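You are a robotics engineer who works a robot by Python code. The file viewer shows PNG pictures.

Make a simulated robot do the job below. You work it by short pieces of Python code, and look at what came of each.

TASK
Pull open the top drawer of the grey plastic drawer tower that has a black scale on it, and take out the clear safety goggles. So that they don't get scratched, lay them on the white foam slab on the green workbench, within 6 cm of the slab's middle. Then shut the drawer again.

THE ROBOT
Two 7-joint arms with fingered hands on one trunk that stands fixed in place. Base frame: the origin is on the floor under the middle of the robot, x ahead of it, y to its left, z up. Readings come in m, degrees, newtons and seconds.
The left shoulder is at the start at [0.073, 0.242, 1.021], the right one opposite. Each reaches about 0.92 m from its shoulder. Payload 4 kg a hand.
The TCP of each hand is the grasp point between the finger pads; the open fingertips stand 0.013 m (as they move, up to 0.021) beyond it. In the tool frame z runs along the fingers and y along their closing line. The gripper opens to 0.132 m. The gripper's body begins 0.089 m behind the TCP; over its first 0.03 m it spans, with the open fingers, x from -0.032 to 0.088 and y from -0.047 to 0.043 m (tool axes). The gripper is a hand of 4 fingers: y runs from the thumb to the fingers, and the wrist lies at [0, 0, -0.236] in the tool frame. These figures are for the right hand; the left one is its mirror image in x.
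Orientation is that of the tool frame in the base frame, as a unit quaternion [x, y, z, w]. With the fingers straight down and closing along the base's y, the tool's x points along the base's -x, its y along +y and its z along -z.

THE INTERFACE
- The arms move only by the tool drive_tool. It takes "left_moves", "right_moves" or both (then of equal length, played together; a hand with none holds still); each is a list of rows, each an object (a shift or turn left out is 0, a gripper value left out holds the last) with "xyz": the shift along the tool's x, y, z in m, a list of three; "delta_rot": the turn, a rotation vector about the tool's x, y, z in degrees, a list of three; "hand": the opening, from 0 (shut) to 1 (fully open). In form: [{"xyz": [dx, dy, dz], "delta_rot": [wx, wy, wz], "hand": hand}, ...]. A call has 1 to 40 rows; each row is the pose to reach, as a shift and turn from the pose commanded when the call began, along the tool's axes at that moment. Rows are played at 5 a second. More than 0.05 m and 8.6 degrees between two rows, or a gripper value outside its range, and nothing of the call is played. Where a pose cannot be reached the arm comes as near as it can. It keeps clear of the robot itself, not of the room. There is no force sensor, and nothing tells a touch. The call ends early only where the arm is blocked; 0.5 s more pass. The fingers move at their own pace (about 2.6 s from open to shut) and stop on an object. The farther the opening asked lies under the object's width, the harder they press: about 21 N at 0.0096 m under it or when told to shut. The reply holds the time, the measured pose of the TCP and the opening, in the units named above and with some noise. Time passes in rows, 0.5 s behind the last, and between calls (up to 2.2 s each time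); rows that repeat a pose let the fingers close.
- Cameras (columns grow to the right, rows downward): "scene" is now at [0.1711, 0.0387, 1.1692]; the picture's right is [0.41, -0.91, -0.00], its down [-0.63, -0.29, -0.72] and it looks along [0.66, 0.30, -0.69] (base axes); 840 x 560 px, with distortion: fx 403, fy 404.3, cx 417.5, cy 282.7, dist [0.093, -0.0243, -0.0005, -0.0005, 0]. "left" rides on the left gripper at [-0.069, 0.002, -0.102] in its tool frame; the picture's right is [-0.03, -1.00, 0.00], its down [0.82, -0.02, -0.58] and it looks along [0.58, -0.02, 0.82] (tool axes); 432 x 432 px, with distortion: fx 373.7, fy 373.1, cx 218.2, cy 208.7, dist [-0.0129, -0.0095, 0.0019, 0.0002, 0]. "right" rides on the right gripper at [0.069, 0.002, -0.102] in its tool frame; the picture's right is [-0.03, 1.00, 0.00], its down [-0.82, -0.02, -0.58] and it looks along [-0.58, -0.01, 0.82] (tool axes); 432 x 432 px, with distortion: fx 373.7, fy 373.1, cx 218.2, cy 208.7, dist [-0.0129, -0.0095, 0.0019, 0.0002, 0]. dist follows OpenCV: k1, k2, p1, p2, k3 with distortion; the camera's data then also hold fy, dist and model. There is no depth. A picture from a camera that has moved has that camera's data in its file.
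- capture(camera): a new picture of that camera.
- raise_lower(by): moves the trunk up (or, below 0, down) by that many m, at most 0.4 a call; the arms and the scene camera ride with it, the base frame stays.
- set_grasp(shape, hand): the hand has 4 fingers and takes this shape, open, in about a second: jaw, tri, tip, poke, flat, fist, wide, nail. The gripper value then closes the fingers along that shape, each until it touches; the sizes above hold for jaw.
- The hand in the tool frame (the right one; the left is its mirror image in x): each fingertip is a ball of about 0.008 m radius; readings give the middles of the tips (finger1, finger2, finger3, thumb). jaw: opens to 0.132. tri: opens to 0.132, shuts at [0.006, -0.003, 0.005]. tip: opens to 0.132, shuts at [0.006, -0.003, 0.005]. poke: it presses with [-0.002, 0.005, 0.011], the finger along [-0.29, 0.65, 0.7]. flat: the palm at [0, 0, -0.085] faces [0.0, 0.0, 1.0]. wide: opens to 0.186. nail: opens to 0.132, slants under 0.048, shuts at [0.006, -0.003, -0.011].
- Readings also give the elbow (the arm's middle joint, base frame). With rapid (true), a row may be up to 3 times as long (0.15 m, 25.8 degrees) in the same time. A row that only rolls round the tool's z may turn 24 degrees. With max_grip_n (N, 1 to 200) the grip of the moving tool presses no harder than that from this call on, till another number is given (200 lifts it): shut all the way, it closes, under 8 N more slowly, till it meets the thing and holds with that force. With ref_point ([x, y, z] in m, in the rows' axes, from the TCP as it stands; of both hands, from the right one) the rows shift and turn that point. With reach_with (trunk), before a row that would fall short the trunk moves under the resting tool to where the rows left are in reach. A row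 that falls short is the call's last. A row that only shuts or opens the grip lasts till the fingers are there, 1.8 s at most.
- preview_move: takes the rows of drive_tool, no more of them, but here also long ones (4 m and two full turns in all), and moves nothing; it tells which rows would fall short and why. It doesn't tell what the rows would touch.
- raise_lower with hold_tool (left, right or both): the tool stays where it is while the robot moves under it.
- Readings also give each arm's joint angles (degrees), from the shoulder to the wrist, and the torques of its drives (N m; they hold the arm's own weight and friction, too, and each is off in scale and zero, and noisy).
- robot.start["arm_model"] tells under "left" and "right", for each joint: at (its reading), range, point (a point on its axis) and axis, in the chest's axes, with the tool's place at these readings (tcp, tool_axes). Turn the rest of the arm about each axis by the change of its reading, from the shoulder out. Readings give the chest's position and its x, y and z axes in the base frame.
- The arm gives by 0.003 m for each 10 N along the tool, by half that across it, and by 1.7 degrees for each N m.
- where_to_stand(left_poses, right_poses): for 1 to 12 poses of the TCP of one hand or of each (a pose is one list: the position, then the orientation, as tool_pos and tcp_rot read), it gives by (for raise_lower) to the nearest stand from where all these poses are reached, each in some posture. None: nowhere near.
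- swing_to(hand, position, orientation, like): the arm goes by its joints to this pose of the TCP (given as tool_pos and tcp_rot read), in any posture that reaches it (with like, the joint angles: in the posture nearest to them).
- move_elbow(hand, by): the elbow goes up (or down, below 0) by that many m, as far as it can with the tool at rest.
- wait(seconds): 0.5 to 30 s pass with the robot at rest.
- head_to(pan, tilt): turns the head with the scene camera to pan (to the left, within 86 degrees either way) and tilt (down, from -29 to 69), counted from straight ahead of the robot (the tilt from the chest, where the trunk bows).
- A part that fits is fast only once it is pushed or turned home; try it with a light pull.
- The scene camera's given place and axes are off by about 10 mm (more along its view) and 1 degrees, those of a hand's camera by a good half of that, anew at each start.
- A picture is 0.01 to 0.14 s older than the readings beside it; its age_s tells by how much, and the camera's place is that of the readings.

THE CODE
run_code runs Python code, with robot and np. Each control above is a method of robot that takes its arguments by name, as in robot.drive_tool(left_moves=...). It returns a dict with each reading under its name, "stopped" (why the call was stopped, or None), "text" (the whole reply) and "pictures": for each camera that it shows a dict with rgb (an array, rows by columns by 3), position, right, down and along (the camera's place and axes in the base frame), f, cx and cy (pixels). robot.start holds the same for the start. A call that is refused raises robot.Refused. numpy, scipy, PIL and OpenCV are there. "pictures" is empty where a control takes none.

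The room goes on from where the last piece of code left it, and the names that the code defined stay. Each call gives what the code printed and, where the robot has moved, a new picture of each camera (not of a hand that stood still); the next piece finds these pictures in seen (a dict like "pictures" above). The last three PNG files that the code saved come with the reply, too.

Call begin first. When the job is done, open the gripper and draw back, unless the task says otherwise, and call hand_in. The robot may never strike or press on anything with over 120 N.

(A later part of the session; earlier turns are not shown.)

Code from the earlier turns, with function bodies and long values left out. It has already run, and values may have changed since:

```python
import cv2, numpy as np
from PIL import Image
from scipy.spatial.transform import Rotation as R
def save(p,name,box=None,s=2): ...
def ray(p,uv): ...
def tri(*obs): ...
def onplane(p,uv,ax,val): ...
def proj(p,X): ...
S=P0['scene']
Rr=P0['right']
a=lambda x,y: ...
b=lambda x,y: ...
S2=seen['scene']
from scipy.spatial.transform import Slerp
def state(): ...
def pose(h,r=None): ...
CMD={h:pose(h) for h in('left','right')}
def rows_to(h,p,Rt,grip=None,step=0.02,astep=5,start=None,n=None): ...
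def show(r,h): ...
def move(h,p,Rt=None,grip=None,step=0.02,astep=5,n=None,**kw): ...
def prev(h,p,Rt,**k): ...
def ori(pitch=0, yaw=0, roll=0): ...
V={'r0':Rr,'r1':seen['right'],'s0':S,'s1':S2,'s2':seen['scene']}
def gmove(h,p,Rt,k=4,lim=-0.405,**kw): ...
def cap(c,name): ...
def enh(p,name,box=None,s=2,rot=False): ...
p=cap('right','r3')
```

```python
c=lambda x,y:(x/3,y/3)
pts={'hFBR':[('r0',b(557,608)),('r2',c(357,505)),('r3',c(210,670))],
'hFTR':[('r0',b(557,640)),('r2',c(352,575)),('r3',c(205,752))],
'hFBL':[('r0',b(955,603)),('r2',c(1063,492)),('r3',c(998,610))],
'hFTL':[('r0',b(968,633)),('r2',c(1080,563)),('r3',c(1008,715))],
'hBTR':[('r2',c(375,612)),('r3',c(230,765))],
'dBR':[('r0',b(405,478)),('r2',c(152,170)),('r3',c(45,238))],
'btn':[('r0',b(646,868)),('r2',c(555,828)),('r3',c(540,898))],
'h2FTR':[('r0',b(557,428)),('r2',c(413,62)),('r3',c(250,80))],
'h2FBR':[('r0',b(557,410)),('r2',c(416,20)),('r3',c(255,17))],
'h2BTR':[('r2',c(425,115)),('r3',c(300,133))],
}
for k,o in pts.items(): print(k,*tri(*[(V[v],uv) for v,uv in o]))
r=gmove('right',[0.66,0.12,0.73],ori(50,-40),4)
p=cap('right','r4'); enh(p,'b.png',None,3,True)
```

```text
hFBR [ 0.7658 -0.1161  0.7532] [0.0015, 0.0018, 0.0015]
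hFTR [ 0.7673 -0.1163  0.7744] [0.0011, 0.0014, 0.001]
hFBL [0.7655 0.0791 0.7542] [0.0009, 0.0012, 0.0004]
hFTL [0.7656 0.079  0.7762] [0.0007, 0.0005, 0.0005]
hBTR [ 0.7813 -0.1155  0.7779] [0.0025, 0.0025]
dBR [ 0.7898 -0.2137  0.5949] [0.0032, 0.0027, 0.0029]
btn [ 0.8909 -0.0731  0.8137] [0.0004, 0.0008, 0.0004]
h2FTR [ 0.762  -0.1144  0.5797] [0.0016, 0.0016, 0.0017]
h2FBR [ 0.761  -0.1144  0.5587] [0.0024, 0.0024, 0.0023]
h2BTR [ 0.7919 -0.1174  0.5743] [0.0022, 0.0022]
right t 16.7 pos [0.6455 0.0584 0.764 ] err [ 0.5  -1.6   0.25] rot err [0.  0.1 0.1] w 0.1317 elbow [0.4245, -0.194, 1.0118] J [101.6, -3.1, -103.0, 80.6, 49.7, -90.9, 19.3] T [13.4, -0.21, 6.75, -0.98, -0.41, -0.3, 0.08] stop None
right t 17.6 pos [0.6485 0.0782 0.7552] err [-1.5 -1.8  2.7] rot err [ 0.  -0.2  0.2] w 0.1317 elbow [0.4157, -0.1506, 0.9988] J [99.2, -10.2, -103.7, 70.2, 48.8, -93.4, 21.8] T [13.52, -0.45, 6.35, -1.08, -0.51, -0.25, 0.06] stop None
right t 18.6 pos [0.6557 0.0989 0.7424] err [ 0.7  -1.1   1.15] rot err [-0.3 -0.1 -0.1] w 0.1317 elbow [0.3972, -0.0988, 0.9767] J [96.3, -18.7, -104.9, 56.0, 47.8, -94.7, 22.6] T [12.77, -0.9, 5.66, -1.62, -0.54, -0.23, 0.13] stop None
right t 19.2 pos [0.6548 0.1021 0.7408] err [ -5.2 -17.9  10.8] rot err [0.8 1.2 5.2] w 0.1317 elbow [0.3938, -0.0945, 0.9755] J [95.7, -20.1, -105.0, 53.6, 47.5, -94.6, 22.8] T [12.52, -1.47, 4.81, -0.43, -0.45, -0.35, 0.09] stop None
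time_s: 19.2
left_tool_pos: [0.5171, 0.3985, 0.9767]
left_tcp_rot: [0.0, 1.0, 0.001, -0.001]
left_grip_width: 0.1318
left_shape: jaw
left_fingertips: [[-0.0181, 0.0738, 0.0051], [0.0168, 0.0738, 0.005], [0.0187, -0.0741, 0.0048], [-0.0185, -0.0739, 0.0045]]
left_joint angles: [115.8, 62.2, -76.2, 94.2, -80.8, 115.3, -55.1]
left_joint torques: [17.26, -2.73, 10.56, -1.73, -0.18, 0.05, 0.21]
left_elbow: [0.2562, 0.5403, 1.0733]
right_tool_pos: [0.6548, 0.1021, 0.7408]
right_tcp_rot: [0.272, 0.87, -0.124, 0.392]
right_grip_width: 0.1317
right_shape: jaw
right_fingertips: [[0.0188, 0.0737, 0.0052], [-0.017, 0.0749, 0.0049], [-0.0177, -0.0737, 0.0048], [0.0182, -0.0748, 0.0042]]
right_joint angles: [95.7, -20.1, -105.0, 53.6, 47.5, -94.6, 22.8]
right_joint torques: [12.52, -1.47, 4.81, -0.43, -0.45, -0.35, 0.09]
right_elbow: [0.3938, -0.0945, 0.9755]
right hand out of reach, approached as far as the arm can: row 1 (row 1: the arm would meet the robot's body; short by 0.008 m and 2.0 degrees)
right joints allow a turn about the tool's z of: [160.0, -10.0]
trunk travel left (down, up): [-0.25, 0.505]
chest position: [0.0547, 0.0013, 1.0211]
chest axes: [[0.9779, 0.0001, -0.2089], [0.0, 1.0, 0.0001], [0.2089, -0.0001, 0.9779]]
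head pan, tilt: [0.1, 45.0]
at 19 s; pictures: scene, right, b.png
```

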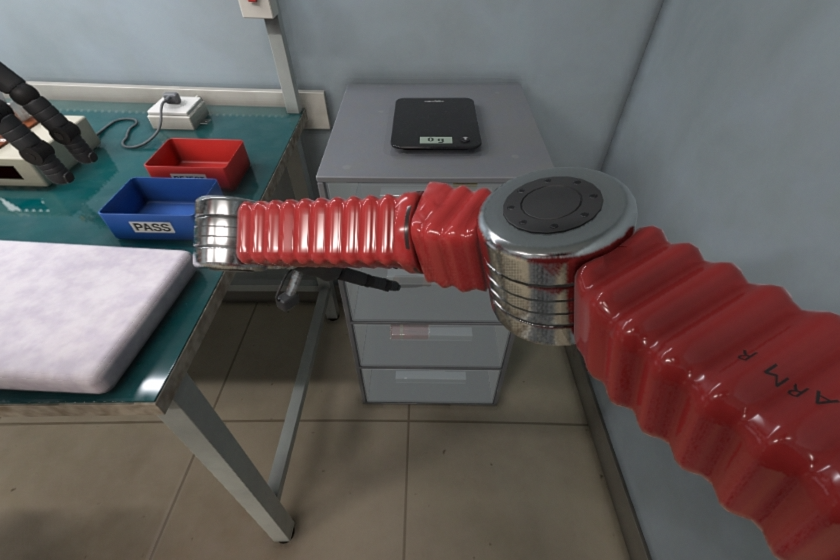

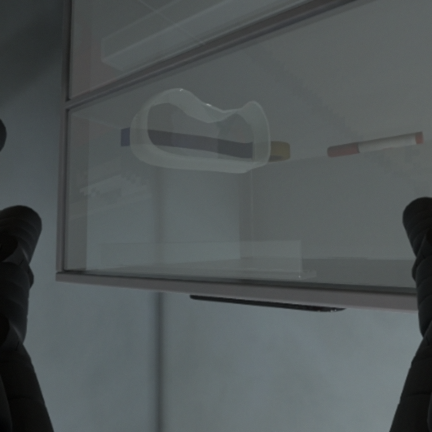

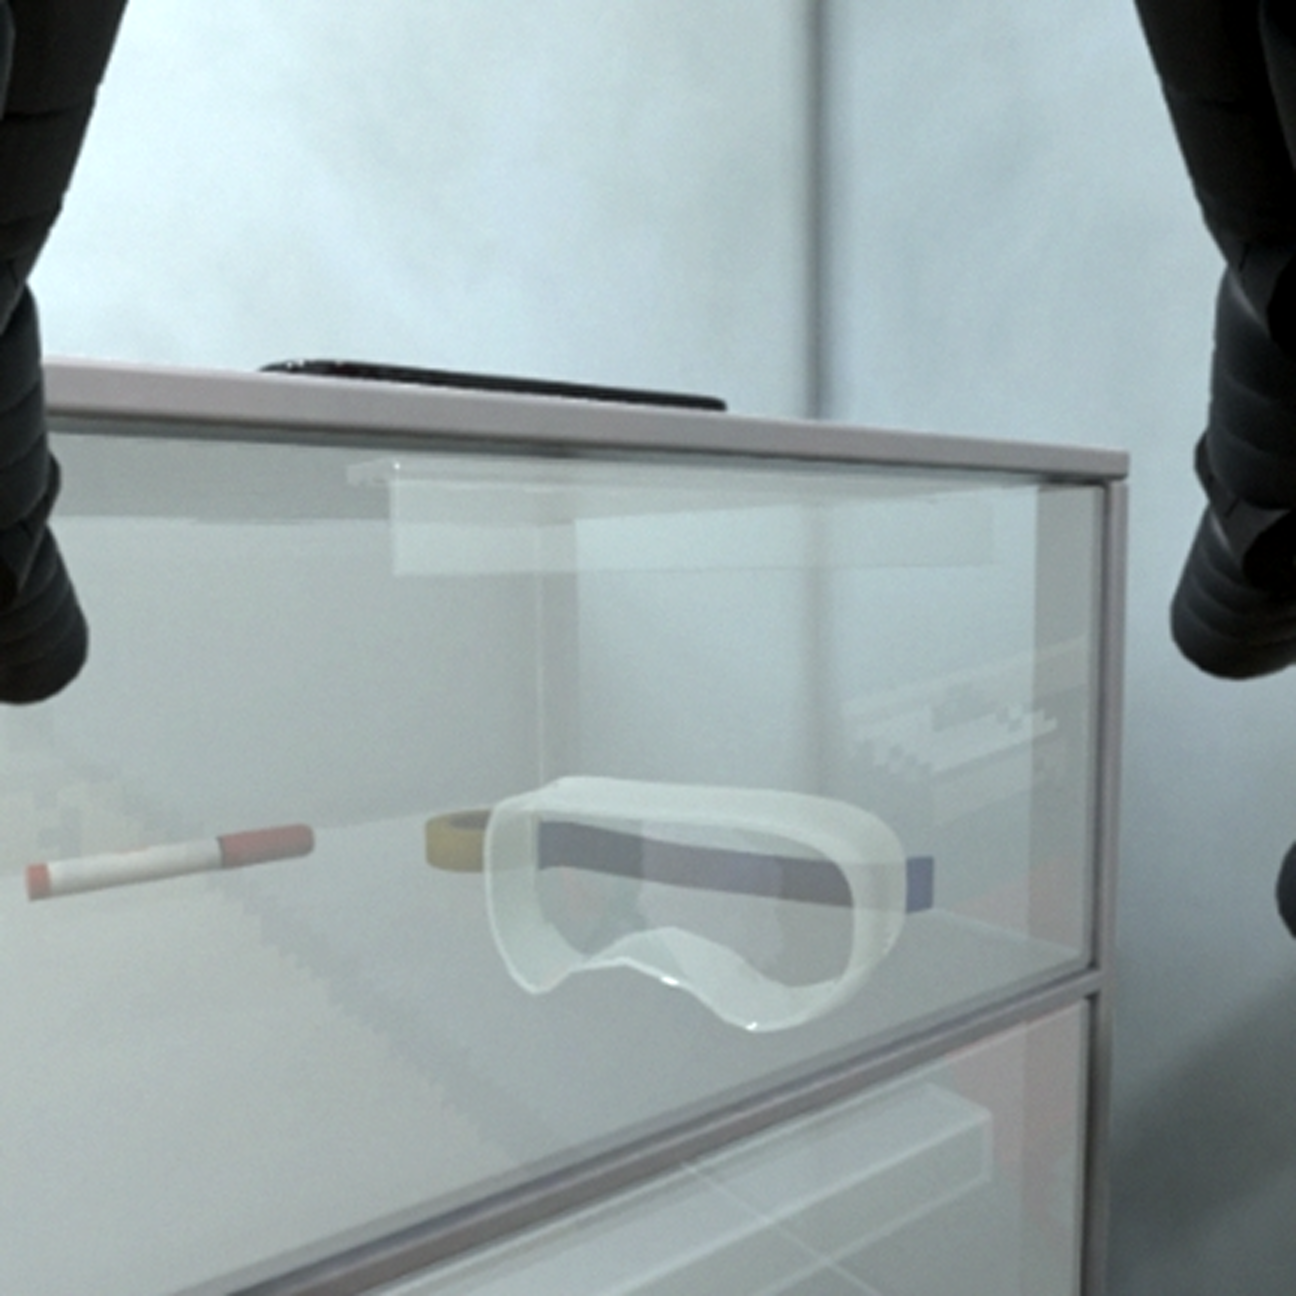

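```python
r=gmove('right',[0.63,0.02,0.77],ori(55,-8),3)
prev('right',[0.66,-0.02,0.765],ori(90,0,90))
print(ori(90,0,90).as_matrix())
```

```text
right t 20.0 pos [0.647  0.0762 0.7498] err [ 0.4667  1.4667 -0.7333] rot err [ 0.1 -0.   0.1] w 0.1317 elbow [0.4151, -0.1539, 0.9955] J [99.0, -9.9, -107.1, 73.4, 45.0, -93.3, 25.4] T [12.65, -0.25, 6.31, -1.63, -0.34, -0.43, 0.07] stop None
right t 20.8 pos [0.6378 0.0486 0.7611] err [-0.4667  1.2333  0.8333] rot err [-0.1 -0.1  0.1] w 0.1317 elbow [0.426, -0.2045, 1.0124] J [102.7, -1.3, -109.8, 89.1, 41.2, -90.7, 26.0] T [13.16, -0.59, 6.99, -0.69, -0.54, -0.26, 0.18] stop None
right t 21.6 pos [0.629  0.0217 0.771 ] err [-1.   1.7  1. ] rot err [0.1 0.2 0.1] w 0.1317 elbow [0.4286, -0.2581, 1.0297] J [105.5, 6.9, -111.9, 101.5, 36.0, -86.7, 24.6] T [12.62, 0.08, 6.92, -1.01, -0.36, -0.32, 0.11] stop None
every row is in reach
right fingertips at the last pose, as now bent (base frame): [[0.665, -0.001, 0.839], [0.665, -0.037, 0.839], [0.665, -0.037, 0.691], [0.665, -0.001, 0.691]]
[[ 0.  0.  1.]
 [ 1.  0.  0.]
 [-0.  1. -0.]]
at 22 s; pictures: scene, right
```

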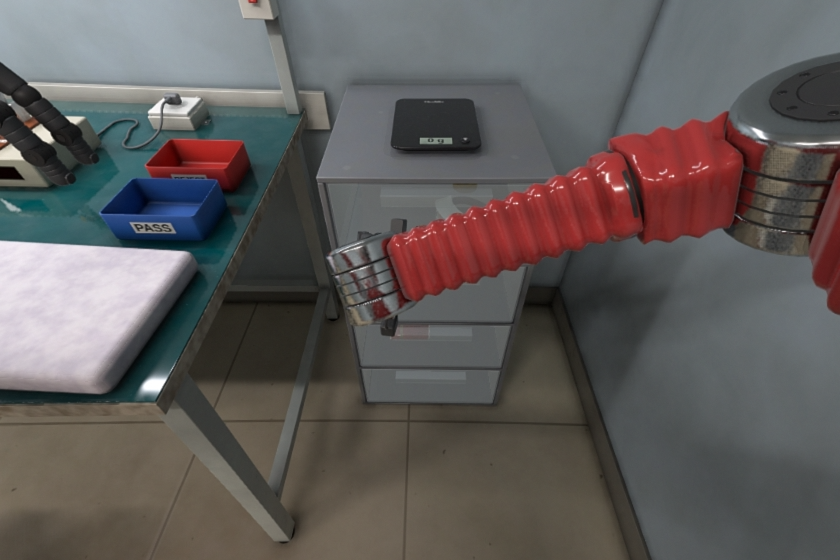

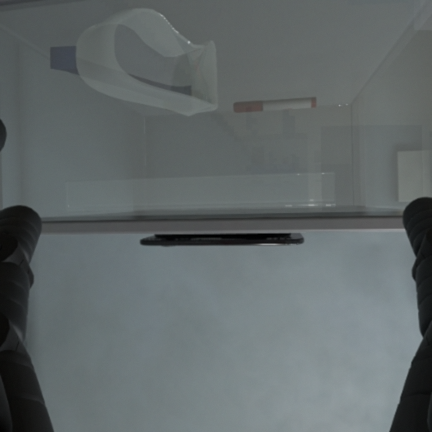

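```python
V['r5']=seen['right']
H=ori(90,0,90)
r=gmove('right',[0.66,-0.02,0.765],H,4)
p=cap('right','r6'); enh(p,'b.png',None,3)
prev('right',[0.48,-0.02,0.765],H)
```

```text
right t 23.1 pos [0.6379 0.0114 0.7701] err [0.4  1.4  1.35] rot err [-0.2  0.2 -0.2] w 0.1317 elbow [0.4228, -0.2956, 0.9987] J [99.7, 13.3, -110.8, 106.1, 19.9, -84.8, 44.9] T [12.2, -0.19, 6.5, -0.17, -0.45, -0.3, 0.07] stop None
right t 24.5 pos [0.645  0.001  0.7685] err [0. 1. 1.] rot err [-0.2  0.1 -0.2] w 0.1317 elbow [0.4143, -0.3235, 0.9524] J [92.6, 17.9, -109.1, 107.9, 2.3, -84.6, 64.8] T [12.11, -0.94, 6.22, 1.03, -0.6, -0.43, 0.14] stop None
right t 26.0 pos [ 0.6512 -0.0085  0.7668] err [-1.3   1.5   0.55] rot err [-0.1 -0.1 -0. ] w 0.1317 elbow [0.397, -0.3326, 0.91] J [84.8, 19.7, -107.1, 105.4, -14.5, -85.4, 85.3] T [12.15, -0.37, 6.45, 2.79, -0.6, -0.28, 0.0] stop None
right t 27.3 pos [ 0.6594 -0.0193  0.7654] err [-0.6  0.7  0.4] rot err [-0.2  0.2  0. ] w 0.1317 elbow [0.3817, -0.3242, 0.867] J [77.1, 19.0, -103.3, 100.1, -28.4, -87.8, 105.3] T [11.63, -1.01, 6.96, 2.76, -0.69, -0.33, 0.19] stop None
every row is in reach
right fingertips at the last pose, as now bent (base frame): [[0.485, -0.001, 0.84], [0.485, -0.037, 0.84], [0.485, -0.037, 0.692], [0.485, -0.001, 0.692]]
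at 27 s; pictures: scene, right, b.png
```

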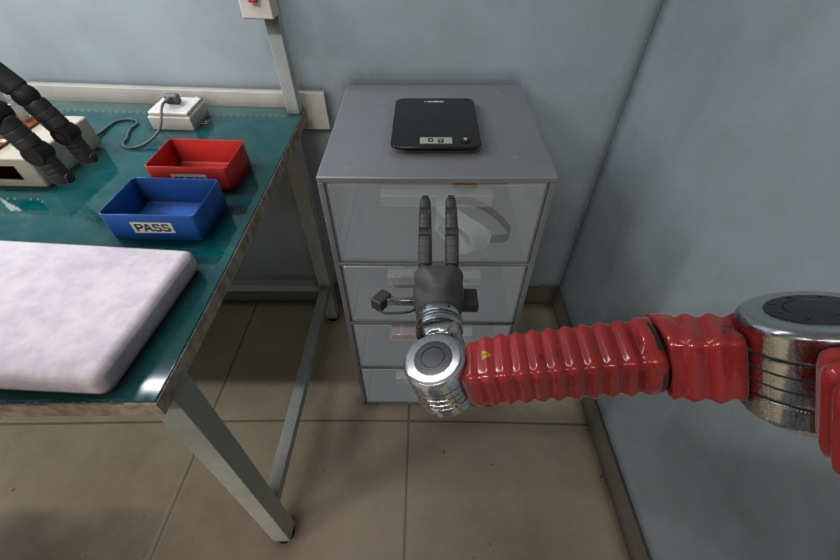

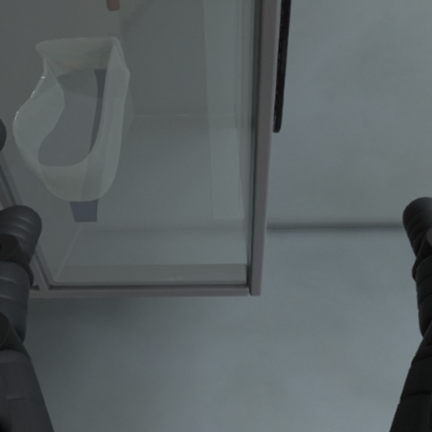

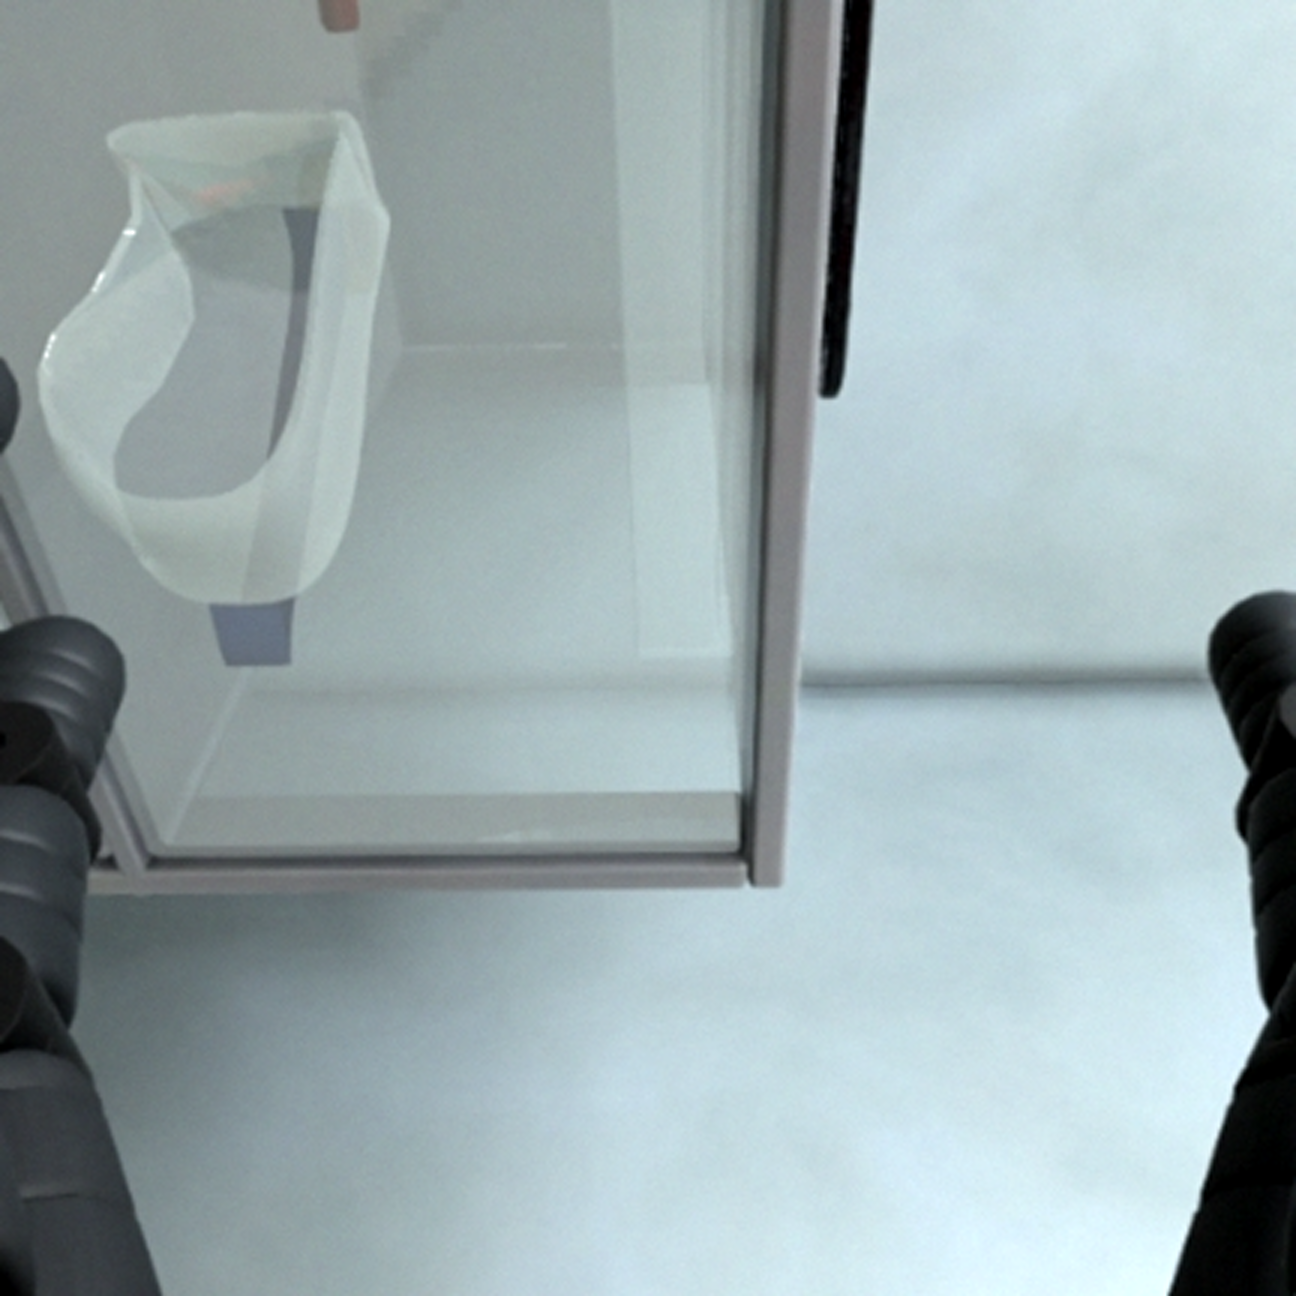

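```python
from scipy.optimize import least_squares
ro=lambda x,y:((1296-x)/3,(1296-y)/3)
pts={'hFBR':[('r0',b(557,608)),('r2',c(357,505)),('r3',c(210,670)),('r4',ro(993,565)),('r6',c(640,657))],
'hFTR':[('r0',b(557,640)),('r2',c(352,575)),('r3',c(205,752)),('s0',a(615,420))],
'hFBL':[('r0',b(955,603)),('r2',c(1063,492)),('r3',c(998,610)),('r4',ro(395,575)),('s0',a(273,370))],
'hFTL':[('r0',b(968,633)),('r2',c(1080,563)),('r3',c(1008,720)),('r4',ro(392,462)),('s0',a(279,343))],
'hBTL':[('r3',c(1005,732)),('r4',ro(347,466)),('r2',c(1050,622))],
'dBR':[('r0',b(403,477)),('r2',c(150,167)),('r3',c(43,235)),('r4',ro(1098,968)),('r6',c(152,862)),('s0',a(662,637))],
'dBL':[('r0',b(1019,468)),('r2',c(1254,144)),('s0',a(119,480))],
'dTR':[('r0',b(357,694)),('r4',ro(1106,484)),('r6',c(745,860)),('s0',a(822,427))],
'TFR':[('r0',b(327,708)),('r1',(100,245)),('r4',ro(1129,452)),('r6',c(782,886)),('s0',a(864,418)),('s2',(557,177))],
'btn':[('r0',b(646,868)),('r1',(237.5,304)),('r2',c(555,828)),('r3',c(540,898)),('s0',a(571,244)),('s2',(465,139))],
'BFR':[('r0',b(460,198)),('s0',a(412,982)),('s2',(496,405)),('r1',(168,4))],
'BFL':[('r0',b(812,190)),('s0',a(64,830)),('s2',(364,403))],
'h2FTR':[('r0',b(557,428)),('r2',c(413,62)),('r3',c(250,80)),('r4',ro(991,1118))],
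'skirt':[('r0',(121,201)),('s1',(553,380)),('r1',(107,141))],
}
def corr(p,e):
    M=np.stack([p['right'],p['down'],p['along']],1)
    q=dict(p); q['position']=p['position']+M@e[3:6]
    M2=M@R.from_rotvec(e[:3]).as_matrix()
    q['right'],q['down'],q['along']=M2.T
    return q
def BA(pts,zc={}):
    names=list(pts); X0=np.array([tri(*[(V[v],uv) for v,uv in pts[k]])[0] for k in names])
    def f(x):
        E={'r':x[:6],'s':x[6:12],'l':x[12:18]}; X=x[18:].reshape(-1,3); res=[]
        W={v:corr(V[v],E[v[0]]) for v in {v for k in names for v,_ in pts[k]}}
        for k,Xk in zip(names,X):
            for v,uv in pts[k]: res+=list((proj(W[v],Xk)[0]-np.array(uv)+0.35)/1.0)
            if k in zc: res.append((Xk[2]-zc[k])/0.004)
        for cn,s in(('r',.6),('s',1),('l',.6)):
            res+=list(E[cn][:3]/np.radians(1*s))+list(E[cn][3:]/(0.008*s))
        return np.array(res)
    s=least_squares(f,np.r_[np.zeros(18),X0.ravel()],loss='soft_l1',x_scale=0.01)
    x=s.x; E={'r':x[:6],'s':x[6:12],'l':x[12:18]}
    for k in E: print(k,np.degrees(E[k][:3]),E[k][3:]*1000)
    out={}
    for k,Xk in zip(names,x[18:].reshape(-1,3)):
        out[k]=Xk
        print(k,Xk,[(v,round(float(np.linalg.norm(proj(corr(V[v],E[v[0]]),Xk)[0]-uv+0.35)),1)) for v,uv in pts[k]])
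    return E,out
E,X=BA(pts,{'skirt':0})
print(proj(corr(V['r6'],E['r']),CMD['right'][0]+H.apply(np.array(state()['right_fingertips']))))
```

```text
r [-0.9928 -0.2296 -0.0208] [0.3712 1.6575 2.2846]
s [-0.1283 -0.4597 -0.0513] [-3.8388 -0.5212 -9.0786]
l [-0.  0.  0.] [ 0. -0. -0.]
hFBR [ 0.7724 -0.1188  0.7585] [('r0', 1.0), ('r2', 0.6), ('r3', 0.5), ('r4', 1.1), ('r6', 0.4)]
hFTR [ 0.772  -0.1184  0.7801] [('r0', 0.2), ('r2', 0.8), ('r3', 0.7), ('s0', 0.4)]
hFBL [0.7734 0.0775 0.7581] [('r0', 0.2), ('r2', 0.2), ('r3', 0.5), ('r4', 0.3), ('s0', 0.8)]
hFTL [0.7722 0.0777 0.7811] [('r0', 2.1), ('r2', 0.5), ('r3', 0.8), ('r4', 0.3), ('s0', 0.3)]
hBTL [0.7985 0.0774 0.7824] [('r3', 1.3), ('r4', 0.6), ('r2', 4.3)]
dBR [ 0.7968 -0.2174  0.601 ] [('r0', 0.9), ('r2', 0.9), ('r3', 1.6), ('r4', 1.2), ('r6', 1.1), ('s0', 0.5)]
dBL [0.7943 0.1739 0.6066] [('r0', 1.1), ('r2', 0.5), ('s0', 1.1)]
dTR [ 0.7962 -0.2161  0.788 ] [('r0', 1.2), ('r4', 0.2), ('r6', 0.9), ('s0', 0.5)]
TFR [ 0.7951 -0.2281  0.8001] [('r0', 0.3), ('r1', 2.0), ('r4', 0.6), ('r6', 0.5), ('s0', 0.3), ('s2', 0.6)]
btn [ 0.8955 -0.0754  0.8214] [('r0', 0.2), ('r1', 0.5), ('r2', 0.1), ('r3', 0.7), ('s0', 0.6), ('s2', 0.5)]
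BFR [ 0.7995 -0.2268  0.0041] [('r0', 0.6), ('s0', 0.4), ('s2', 0.6), ('r1', 0.4)]
BFL [0.7948 0.1781 0.0196] [('r0', 0.2), ('s0', 0.5), ('s2', 0.9)]
h2FTR [ 0.7713 -0.1182  0.5828] [('r0', 0.7), ('r2', 0.9), ('r3', 0.3), ('r4', 1.6)]
skirt [ 1.2309 -0.4926  0.0001] [('r0', 0.6), ('s1', 0.3), ('r1', 0.5)]
[[456.0402 126.1746]
 [425.3807 219.1409]
 [ 17.8179 226.5088]
 [-24.9176 138.3864]]
at 27 s; pictures: none, as the robot has not moved
```

```python
r=move('right',[0.73,-0.02,0.769],H,grip=0.36,step=0.01)
r=move('right',[0.73,-0.02,0.769],H,grip=0.36,n=4)
print(r['right_fingertips'])
p=cap('right','r7'); enh(p,'b.png',None,3)
def tips(h):
    p,Q=pose(h); return p+Q.apply(np.array(state()[h+'_fingertips']))
print(tips('right'))
print(proj(corr(p,E['r']),tips('right'))*3)
```

```text
right t 29.3 pos [ 0.7296 -0.02    0.768 ] err [-0.4  0.  -1. ] rot err [-0.4  0.2 -0.1] w 0.0499 elbow [0.3934, -0.3133, 0.8793] J [79.3, 16.2, -101.2, 86.9, -25.9, -76.9, 107.8] T [13.24, -1.22, 7.15, 3.09, -0.54, -0.32, 0.1] stop None
right t 30.2 pos [ 0.7294 -0.0197  0.7679] err [-0.6  0.3 -1.1] rot err [-0.4  0.2 -0.1] w 0.0467 elbow [0.3934, -0.3133, 0.8793] J [79.3, 16.2, -101.2, 86.9, -25.8, -76.9, 107.8] T [12.96, -0.62, 6.66, 2.73, -0.55, -0.22, 0.13] stop None
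[[0.0181, 0.0316, 0.0058], [-0.0184, 0.0321, 0.0062], [-0.0176, -0.0326, 0.0067], [0.0184, -0.0321, 0.0048]]
[[ 0.7353 -0.0014  0.7994]
 [ 0.7357 -0.0379  0.8001]
 [ 0.736  -0.0375  0.7354]
 [ 0.7341 -0.0015  0.7357]]
[[951.4449 389.9512]
 [916.647  670.193 ]
 [381.6627 673.1883]
 [322.3223 407.1029]]
at 30 s; pictures: scene, right, b.png
```

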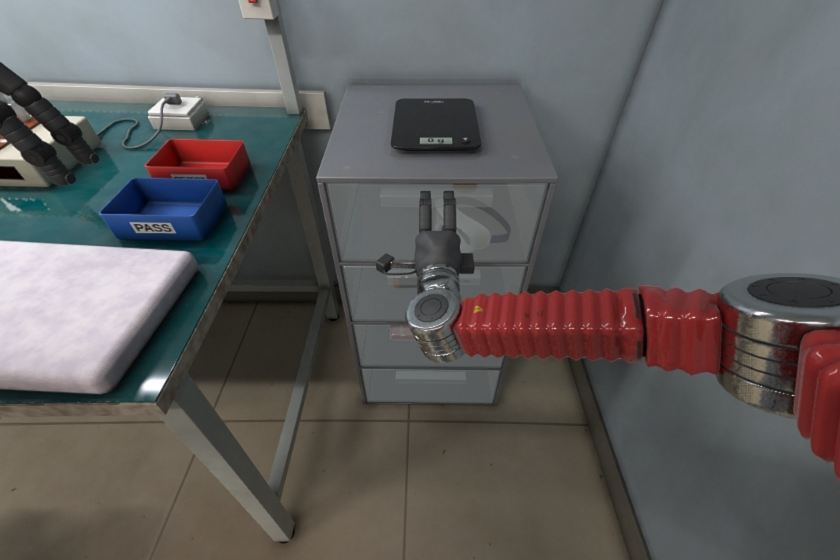

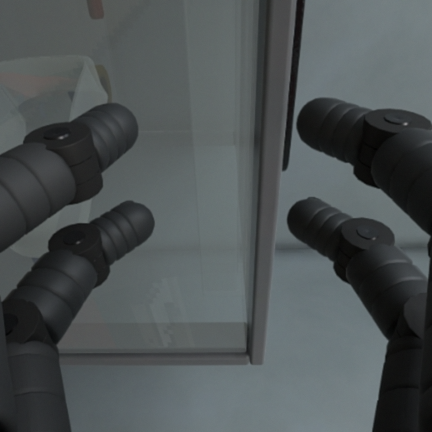

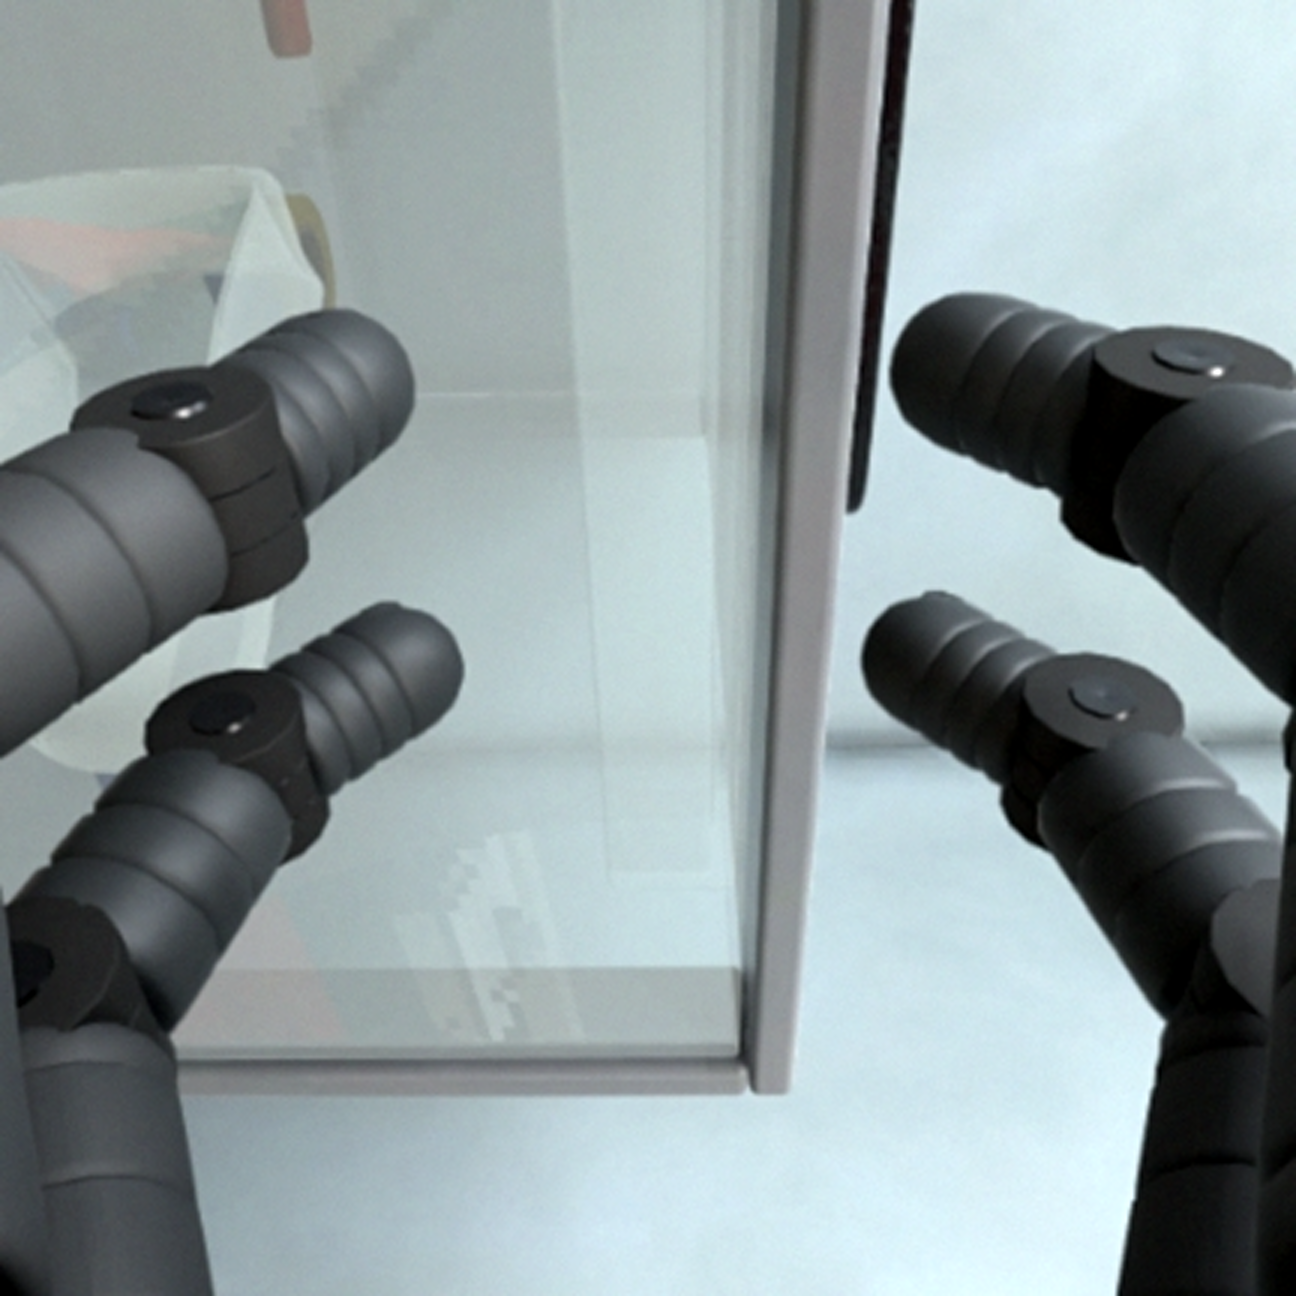

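```python
r=move('right',[0.7765,-0.02,0.769],H,step=0.008)
p=cap('right','r8'); enh(p,'a.png',None,2)
print(tips('right'))
r=move('right',[0.7765,-0.02,0.769],H,grip=0.0,n=6,max_grip_n=20)
print(tips('right'))
p=cap('right','r9'); enh(p,'b.png',None,2)
```

```text
right t 31.9 pos [ 0.777  -0.0189  0.7696] err [0.5 1.1 0.6] rot err [ 0.2  0.1 -0.1] w 0.0467 elbow [0.4011, -0.2925, 0.8865] J [81.0, 12.7, -101.1, 76.0, -24.4, -69.5, 111.0] T [13.56, -0.71, 6.31, 2.04, -0.54, -0.46, 0.11] stop None
[[ 0.7829 -0.0009  0.8013]
 [ 0.7832 -0.0374  0.8016]
 [ 0.7836 -0.0364  0.7369]
 [ 0.7818 -0.0004  0.7376]]
right t 34.2 pos [ 0.7806 -0.0195  0.7709] err [4.1 0.5 1.9] rot err [ 0.1 -1.   0. ] w 0.0135 elbow [0.3995, -0.2867, 0.8895] J [80.9, 12.5, -101.3, 75.0, -25.8, -69.3, 111.8] T [10.64, -1.63, 5.14, 3.16, 0.2, -0.17, 0.25] stop None
[[ 0.7847 -0.0008  0.7846]
 [ 0.7848 -0.0381  0.7846]
 [ 0.7843 -0.0369  0.762 ]
 [ 0.7859 -0.0011  0.7572]]
at 34 s; pictures: scene, right, a.png, b.png
```

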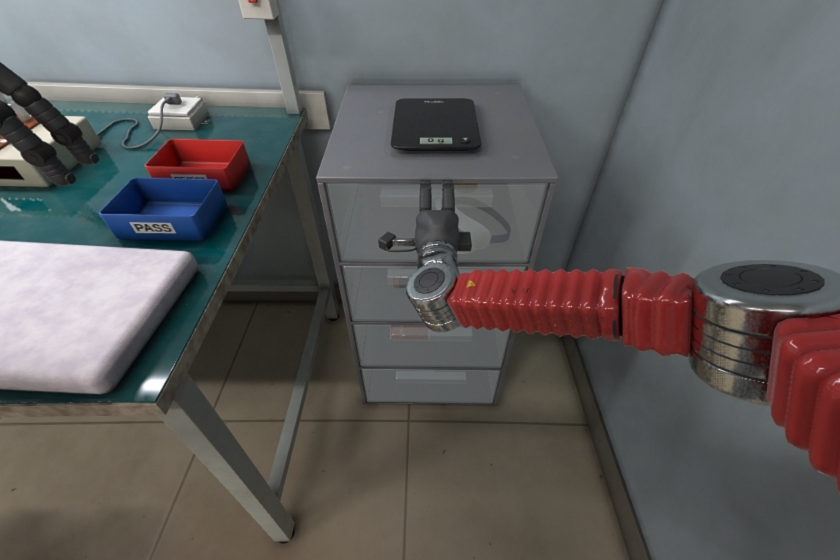

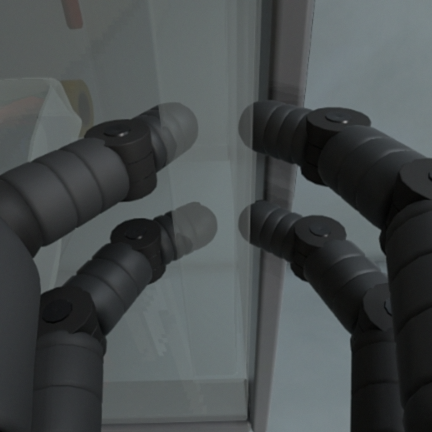

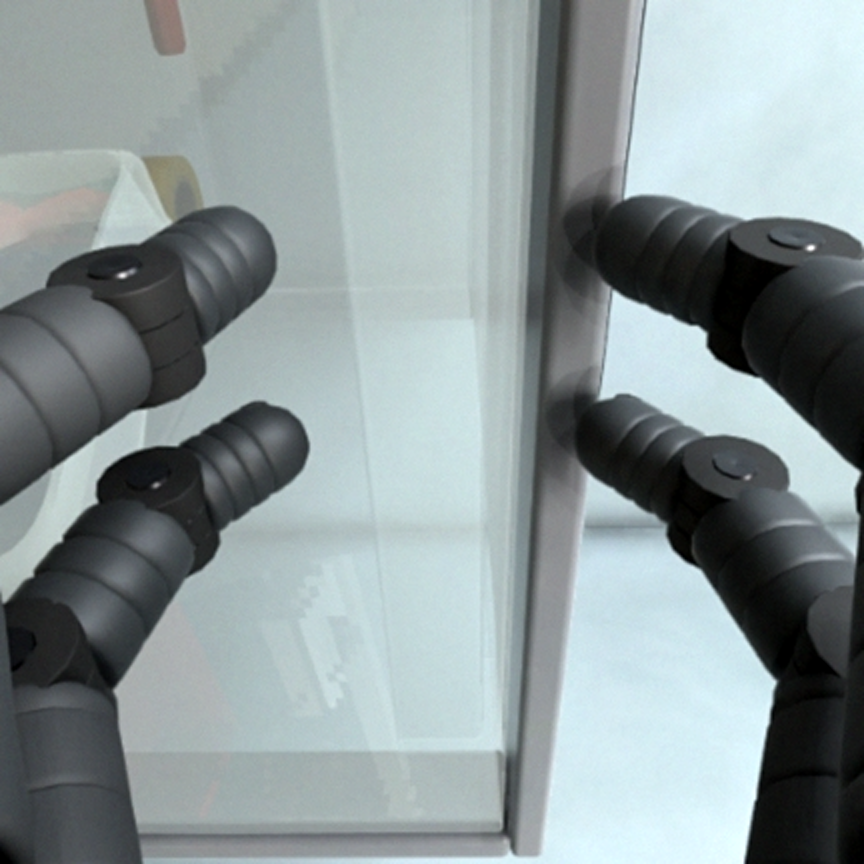

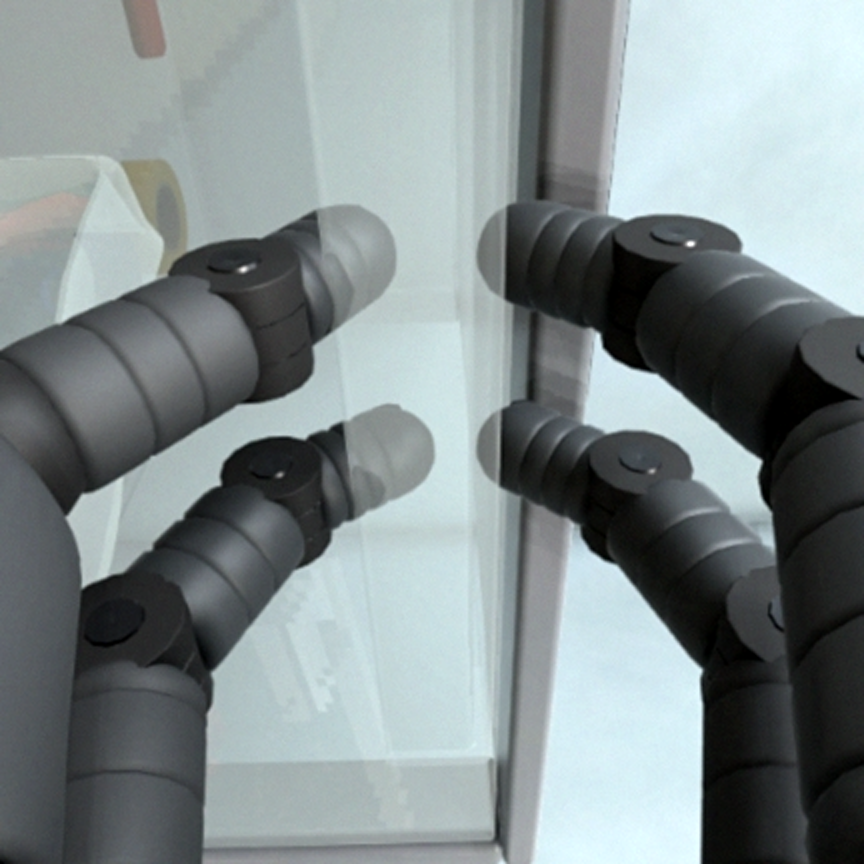

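```python
r=move('right',[0.745,-0.02,0.769],H,step=0.004)
print(tips('right'))
```

```text
right t 36.1 pos [ 0.7472 -0.0203  0.771 ] err [ 2.2 -0.3  2. ] rot err [ 0.1 -1.  -0.1] w 0.0135 elbow [0.3959, -0.3071, 0.8828] J [79.7, 15.0, -101.0, 82.9, -26.8, -74.5, 109.4] T [11.1, -1.51, 5.16, 3.43, 0.0, -0.24, 0.16] stop None
[[ 0.7513 -0.0016  0.7847]
 [ 0.7513 -0.0389  0.7848]
 [ 0.7508 -0.0377  0.7621]
 [ 0.7526 -0.0019  0.7573]]
at 36 s; pictures: scene, right
```

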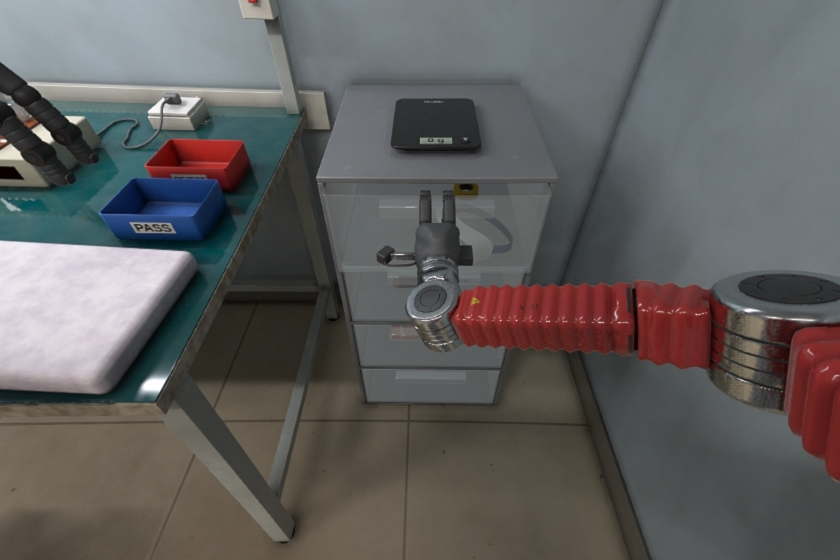

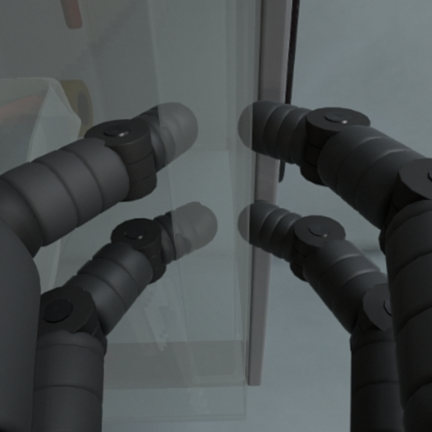

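```python
for x in np.arange(0.715,0.56,-0.03):
    r=move('right',[x,-0.02,0.7695],H,step=0.006)
    if abs(r['right_tool_pos'][0]-x)>0.005 or r['stopped'] or r['right_elbow'][1]<-0.41: print('halt'); break
```

```text
right t 37.7 pos [ 0.717  -0.0193  0.7725] err [2.  0.7 3. ] rot err [ 0.1 -1.1 -0.1] w 0.0135 elbow [0.3901, -0.3158, 0.8771] J [78.9, 16.6, -101.9, 89.1, -27.5, -79.3, 108.3] T [10.34, -0.92, 5.37, 3.88, 0.36, -0.21, 0.16] stop None
right t 39.3 pos [ 0.6872 -0.0189  0.7713] err [2.2 1.1 1.8] rot err [ 0.1 -1.1 -0.1] w 0.0133 elbow [0.3887, -0.3251, 0.8749] J [78.3, 17.9, -102.9, 95.0, -28.3, -84.1, 107.0] T [9.79, -1.06, 5.38, 5.54, 0.04, -0.21, 0.2] stop None
right t 40.7 pos [ 0.657  -0.0186  0.7719] err [2.  1.4 2.4] rot err [ 0.  -1.1  0. ] w 0.0134 elbow [0.3851, -0.328, 0.874] J [77.5, 18.9, -103.9, 100.5, -29.3, -88.8, 105.7] T [9.96, -1.41, 4.82, 5.66, 0.08, -0.13, 0.21] stop None
right t 42.2 pos [ 0.6279 -0.0197  0.7715] err [2.9 0.3 2. ] rot err [ 0.  -1.3 -0.1] w 0.0139 elbow [0.3808, -0.3305, 0.8627] J [76.4, 19.5, -104.9, 105.2, -30.8, -93.1, 104.5] T [9.09, -0.66, 5.05, 5.06, 0.21, -0.18, 0.17] stop None
right t 43.7 pos [ 0.5975 -0.0202  0.7713] err [ 2.5 -0.2  1.8] rot err [-0.1 -1.1 -0.1] w 0.014 elbow [0.3782, -0.3345, 0.8595] J [75.5, 19.6, -106.2, 109.7, -32.2, -97.9, 103.1] T [8.45, -1.88, 4.88, 6.43, 0.15, 0.13, 0.24] stop None
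right t 45.3 pos [ 0.5677 -0.0191  0.7724] err [2.7 0.9 2.9] rot err [-0.1 -1.3 -0.2] w 0.014 elbow [0.3733, -0.3339, 0.8529] J [74.2, 19.6, -107.7, 113.8, -34.2, -102.3, 101.7] T [8.08, -1.23, 5.01, 6.18, 0.23, -0.24, 0.19] stop None
at 45 s; pictures: scene, right
```

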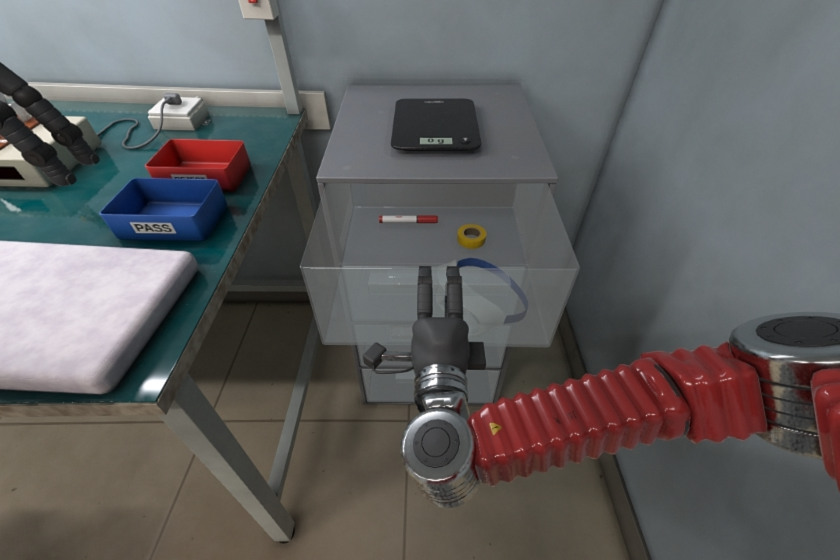

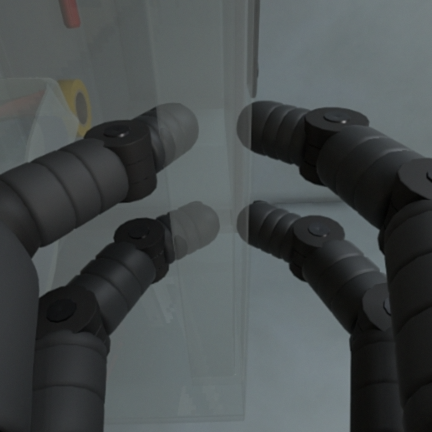

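```python
s=corr(seen['scene'],E['s'])
for uv in [(465,259),(527,300),(505,318)]: print(onplane(s,uv,2,0.655))
print('tape',onplane(s,(472,232),2,0.625),'back',onplane(s,(513,207),2,0.607))
for x in (0.55,0.535):
    r=move('right',[x,-0.02,0.7695],H,step=0.005)
    if abs(r['right_tool_pos'][0]-x)>0.005 or r['stopped'] or r['right_elbow'][1]<-0.41: print('halt'); break
p=cap('scene','s3'); enh(p,'a.png',(280,160,600,380),4)
```

```text
[ 0.7509 -0.0801  0.655 ]
[ 0.6454 -0.1787  0.655 ]
[ 0.6049 -0.1352  0.655 ]
tape [ 0.8721 -0.1067  0.625 ] back [ 0.9905 -0.2164  0.607 ]
right t 46.3 pos [ 0.5527 -0.0191  0.7719] err [2.7 0.9 2.4] rot err [-0.1 -1.2 -0.2] w 0.0139 elbow [0.3607, -0.3355, 0.8355] J [71.0, 20.0, -105.7, 115.6, -37.3, -103.0, 98.7] T [7.1, -1.8, 4.31, 5.86, 0.18, 0.16, 0.32] stop None
right t 47.5 pos [ 0.5394 -0.0187  0.7715] err [4.4 1.3 2. ] rot err [-0.1 -1.2 -0.2] w 0.0139 elbow [0.3401, -0.3401, 0.8081] J [64.4, 21.1, -100.4, 117.5, -42.8, -101.2, 92.9] T [6.44, -1.71, 3.37, 7.78, 0.13, 0.19, 0.27] stop None
at 47 s; pictures: scene, right, a.png
```

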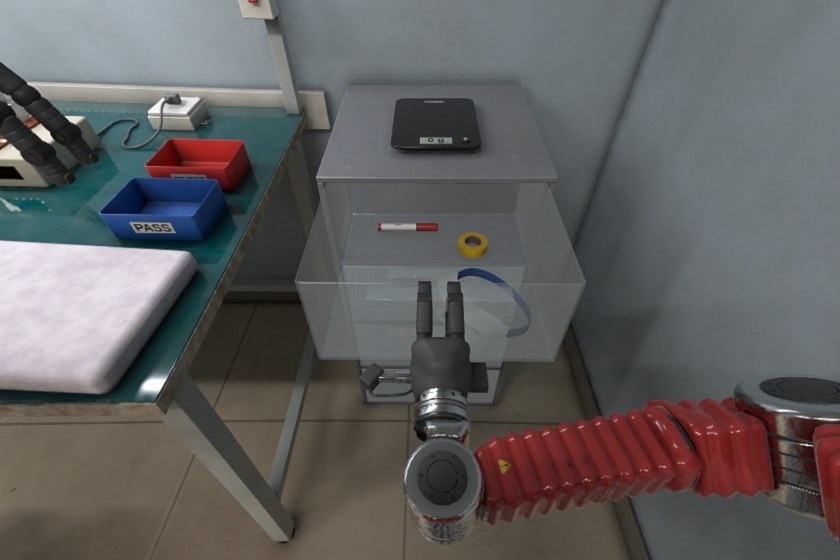

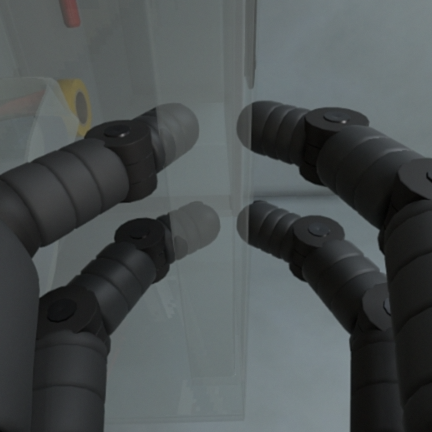

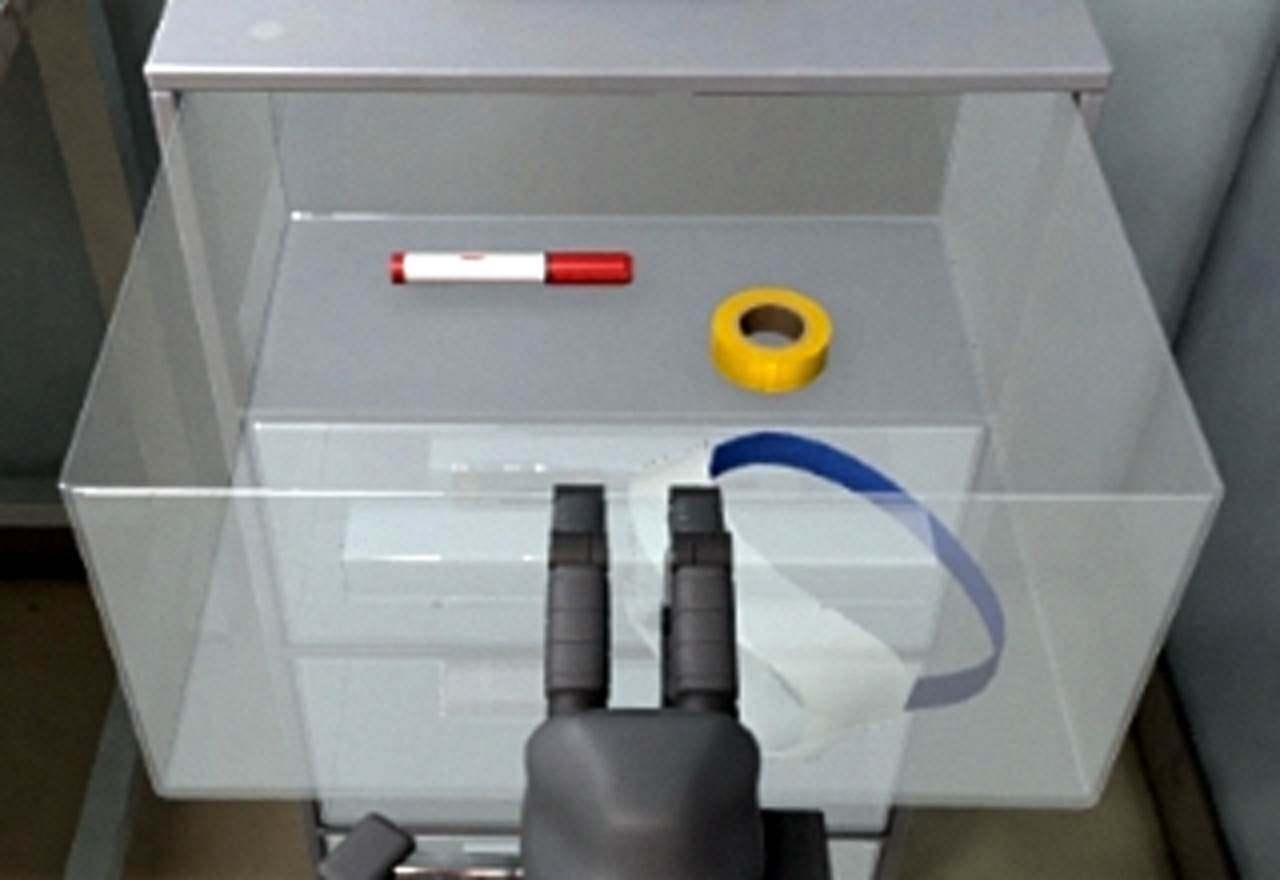

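```python
r=move('right',[0.538,-0.02,0.7695],H,n=2)
r=move('right',[0.538,-0.02,0.7695],H,grip=0.38,n=7)
print(tips('right'))
r=move('right',[0.495,-0.02,0.7695],H,step=0.008)
prev('right',[0.49,-0.04,0.70],H)
```

```text
right t 48.1 pos [ 0.539  -0.0186  0.7715] err [1.  1.4 2. ] rot err [-0.1 -1.3 -0.2] w 0.014 elbow [0.3401, -0.3401, 0.8081] J [64.3, 21.1, -100.4, 117.4, -42.9, -101.1, 93.0] T [7.32, -1.37, 3.89, 5.6, 0.46, 0.54, 0.26] stop None
right t 50.9 pos [ 0.5383 -0.0178  0.7689] err [ 0.3  2.2 -0.6] rot err [ 0.1  0.2 -0.1] w 0.0502 elbow [0.3394, -0.3418, 0.8097] J [64.2, 21.1, -99.8, 117.9, -41.4, -101.0, 92.7] T [8.84, 0.3, 5.43, 5.42, -0.58, -0.17, 0.21] stop None
[[ 0.5432 -0.0002  0.803 ]
 [ 0.5427 -0.0367  0.8022]
 [ 0.5434 -0.0354  0.7368]
 [ 0.5432  0.0001  0.7357]]
right t 52.5 pos [ 0.4951 -0.0191  0.7697] err [0.1 0.9 0.2] rot err [ 0.1  0.1 -0. ] w 0.0499 elbow [0.2951, -0.346, 0.7648] J [53.0, 21.7, -94.1, 122.5, -51.1, -99.8, 84.2] T [7.99, -1.24, 4.66, 7.1, -0.71, -0.04, 0.09] stop None
every row is in reach
right fingertips at the last pose, as now bent (base frame): [[0.495, -0.021, 0.734], [0.495, -0.057, 0.734], [0.495, -0.057, 0.668], [0.495, -0.021, 0.668]]
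at 52 s; pictures: scene, right
```

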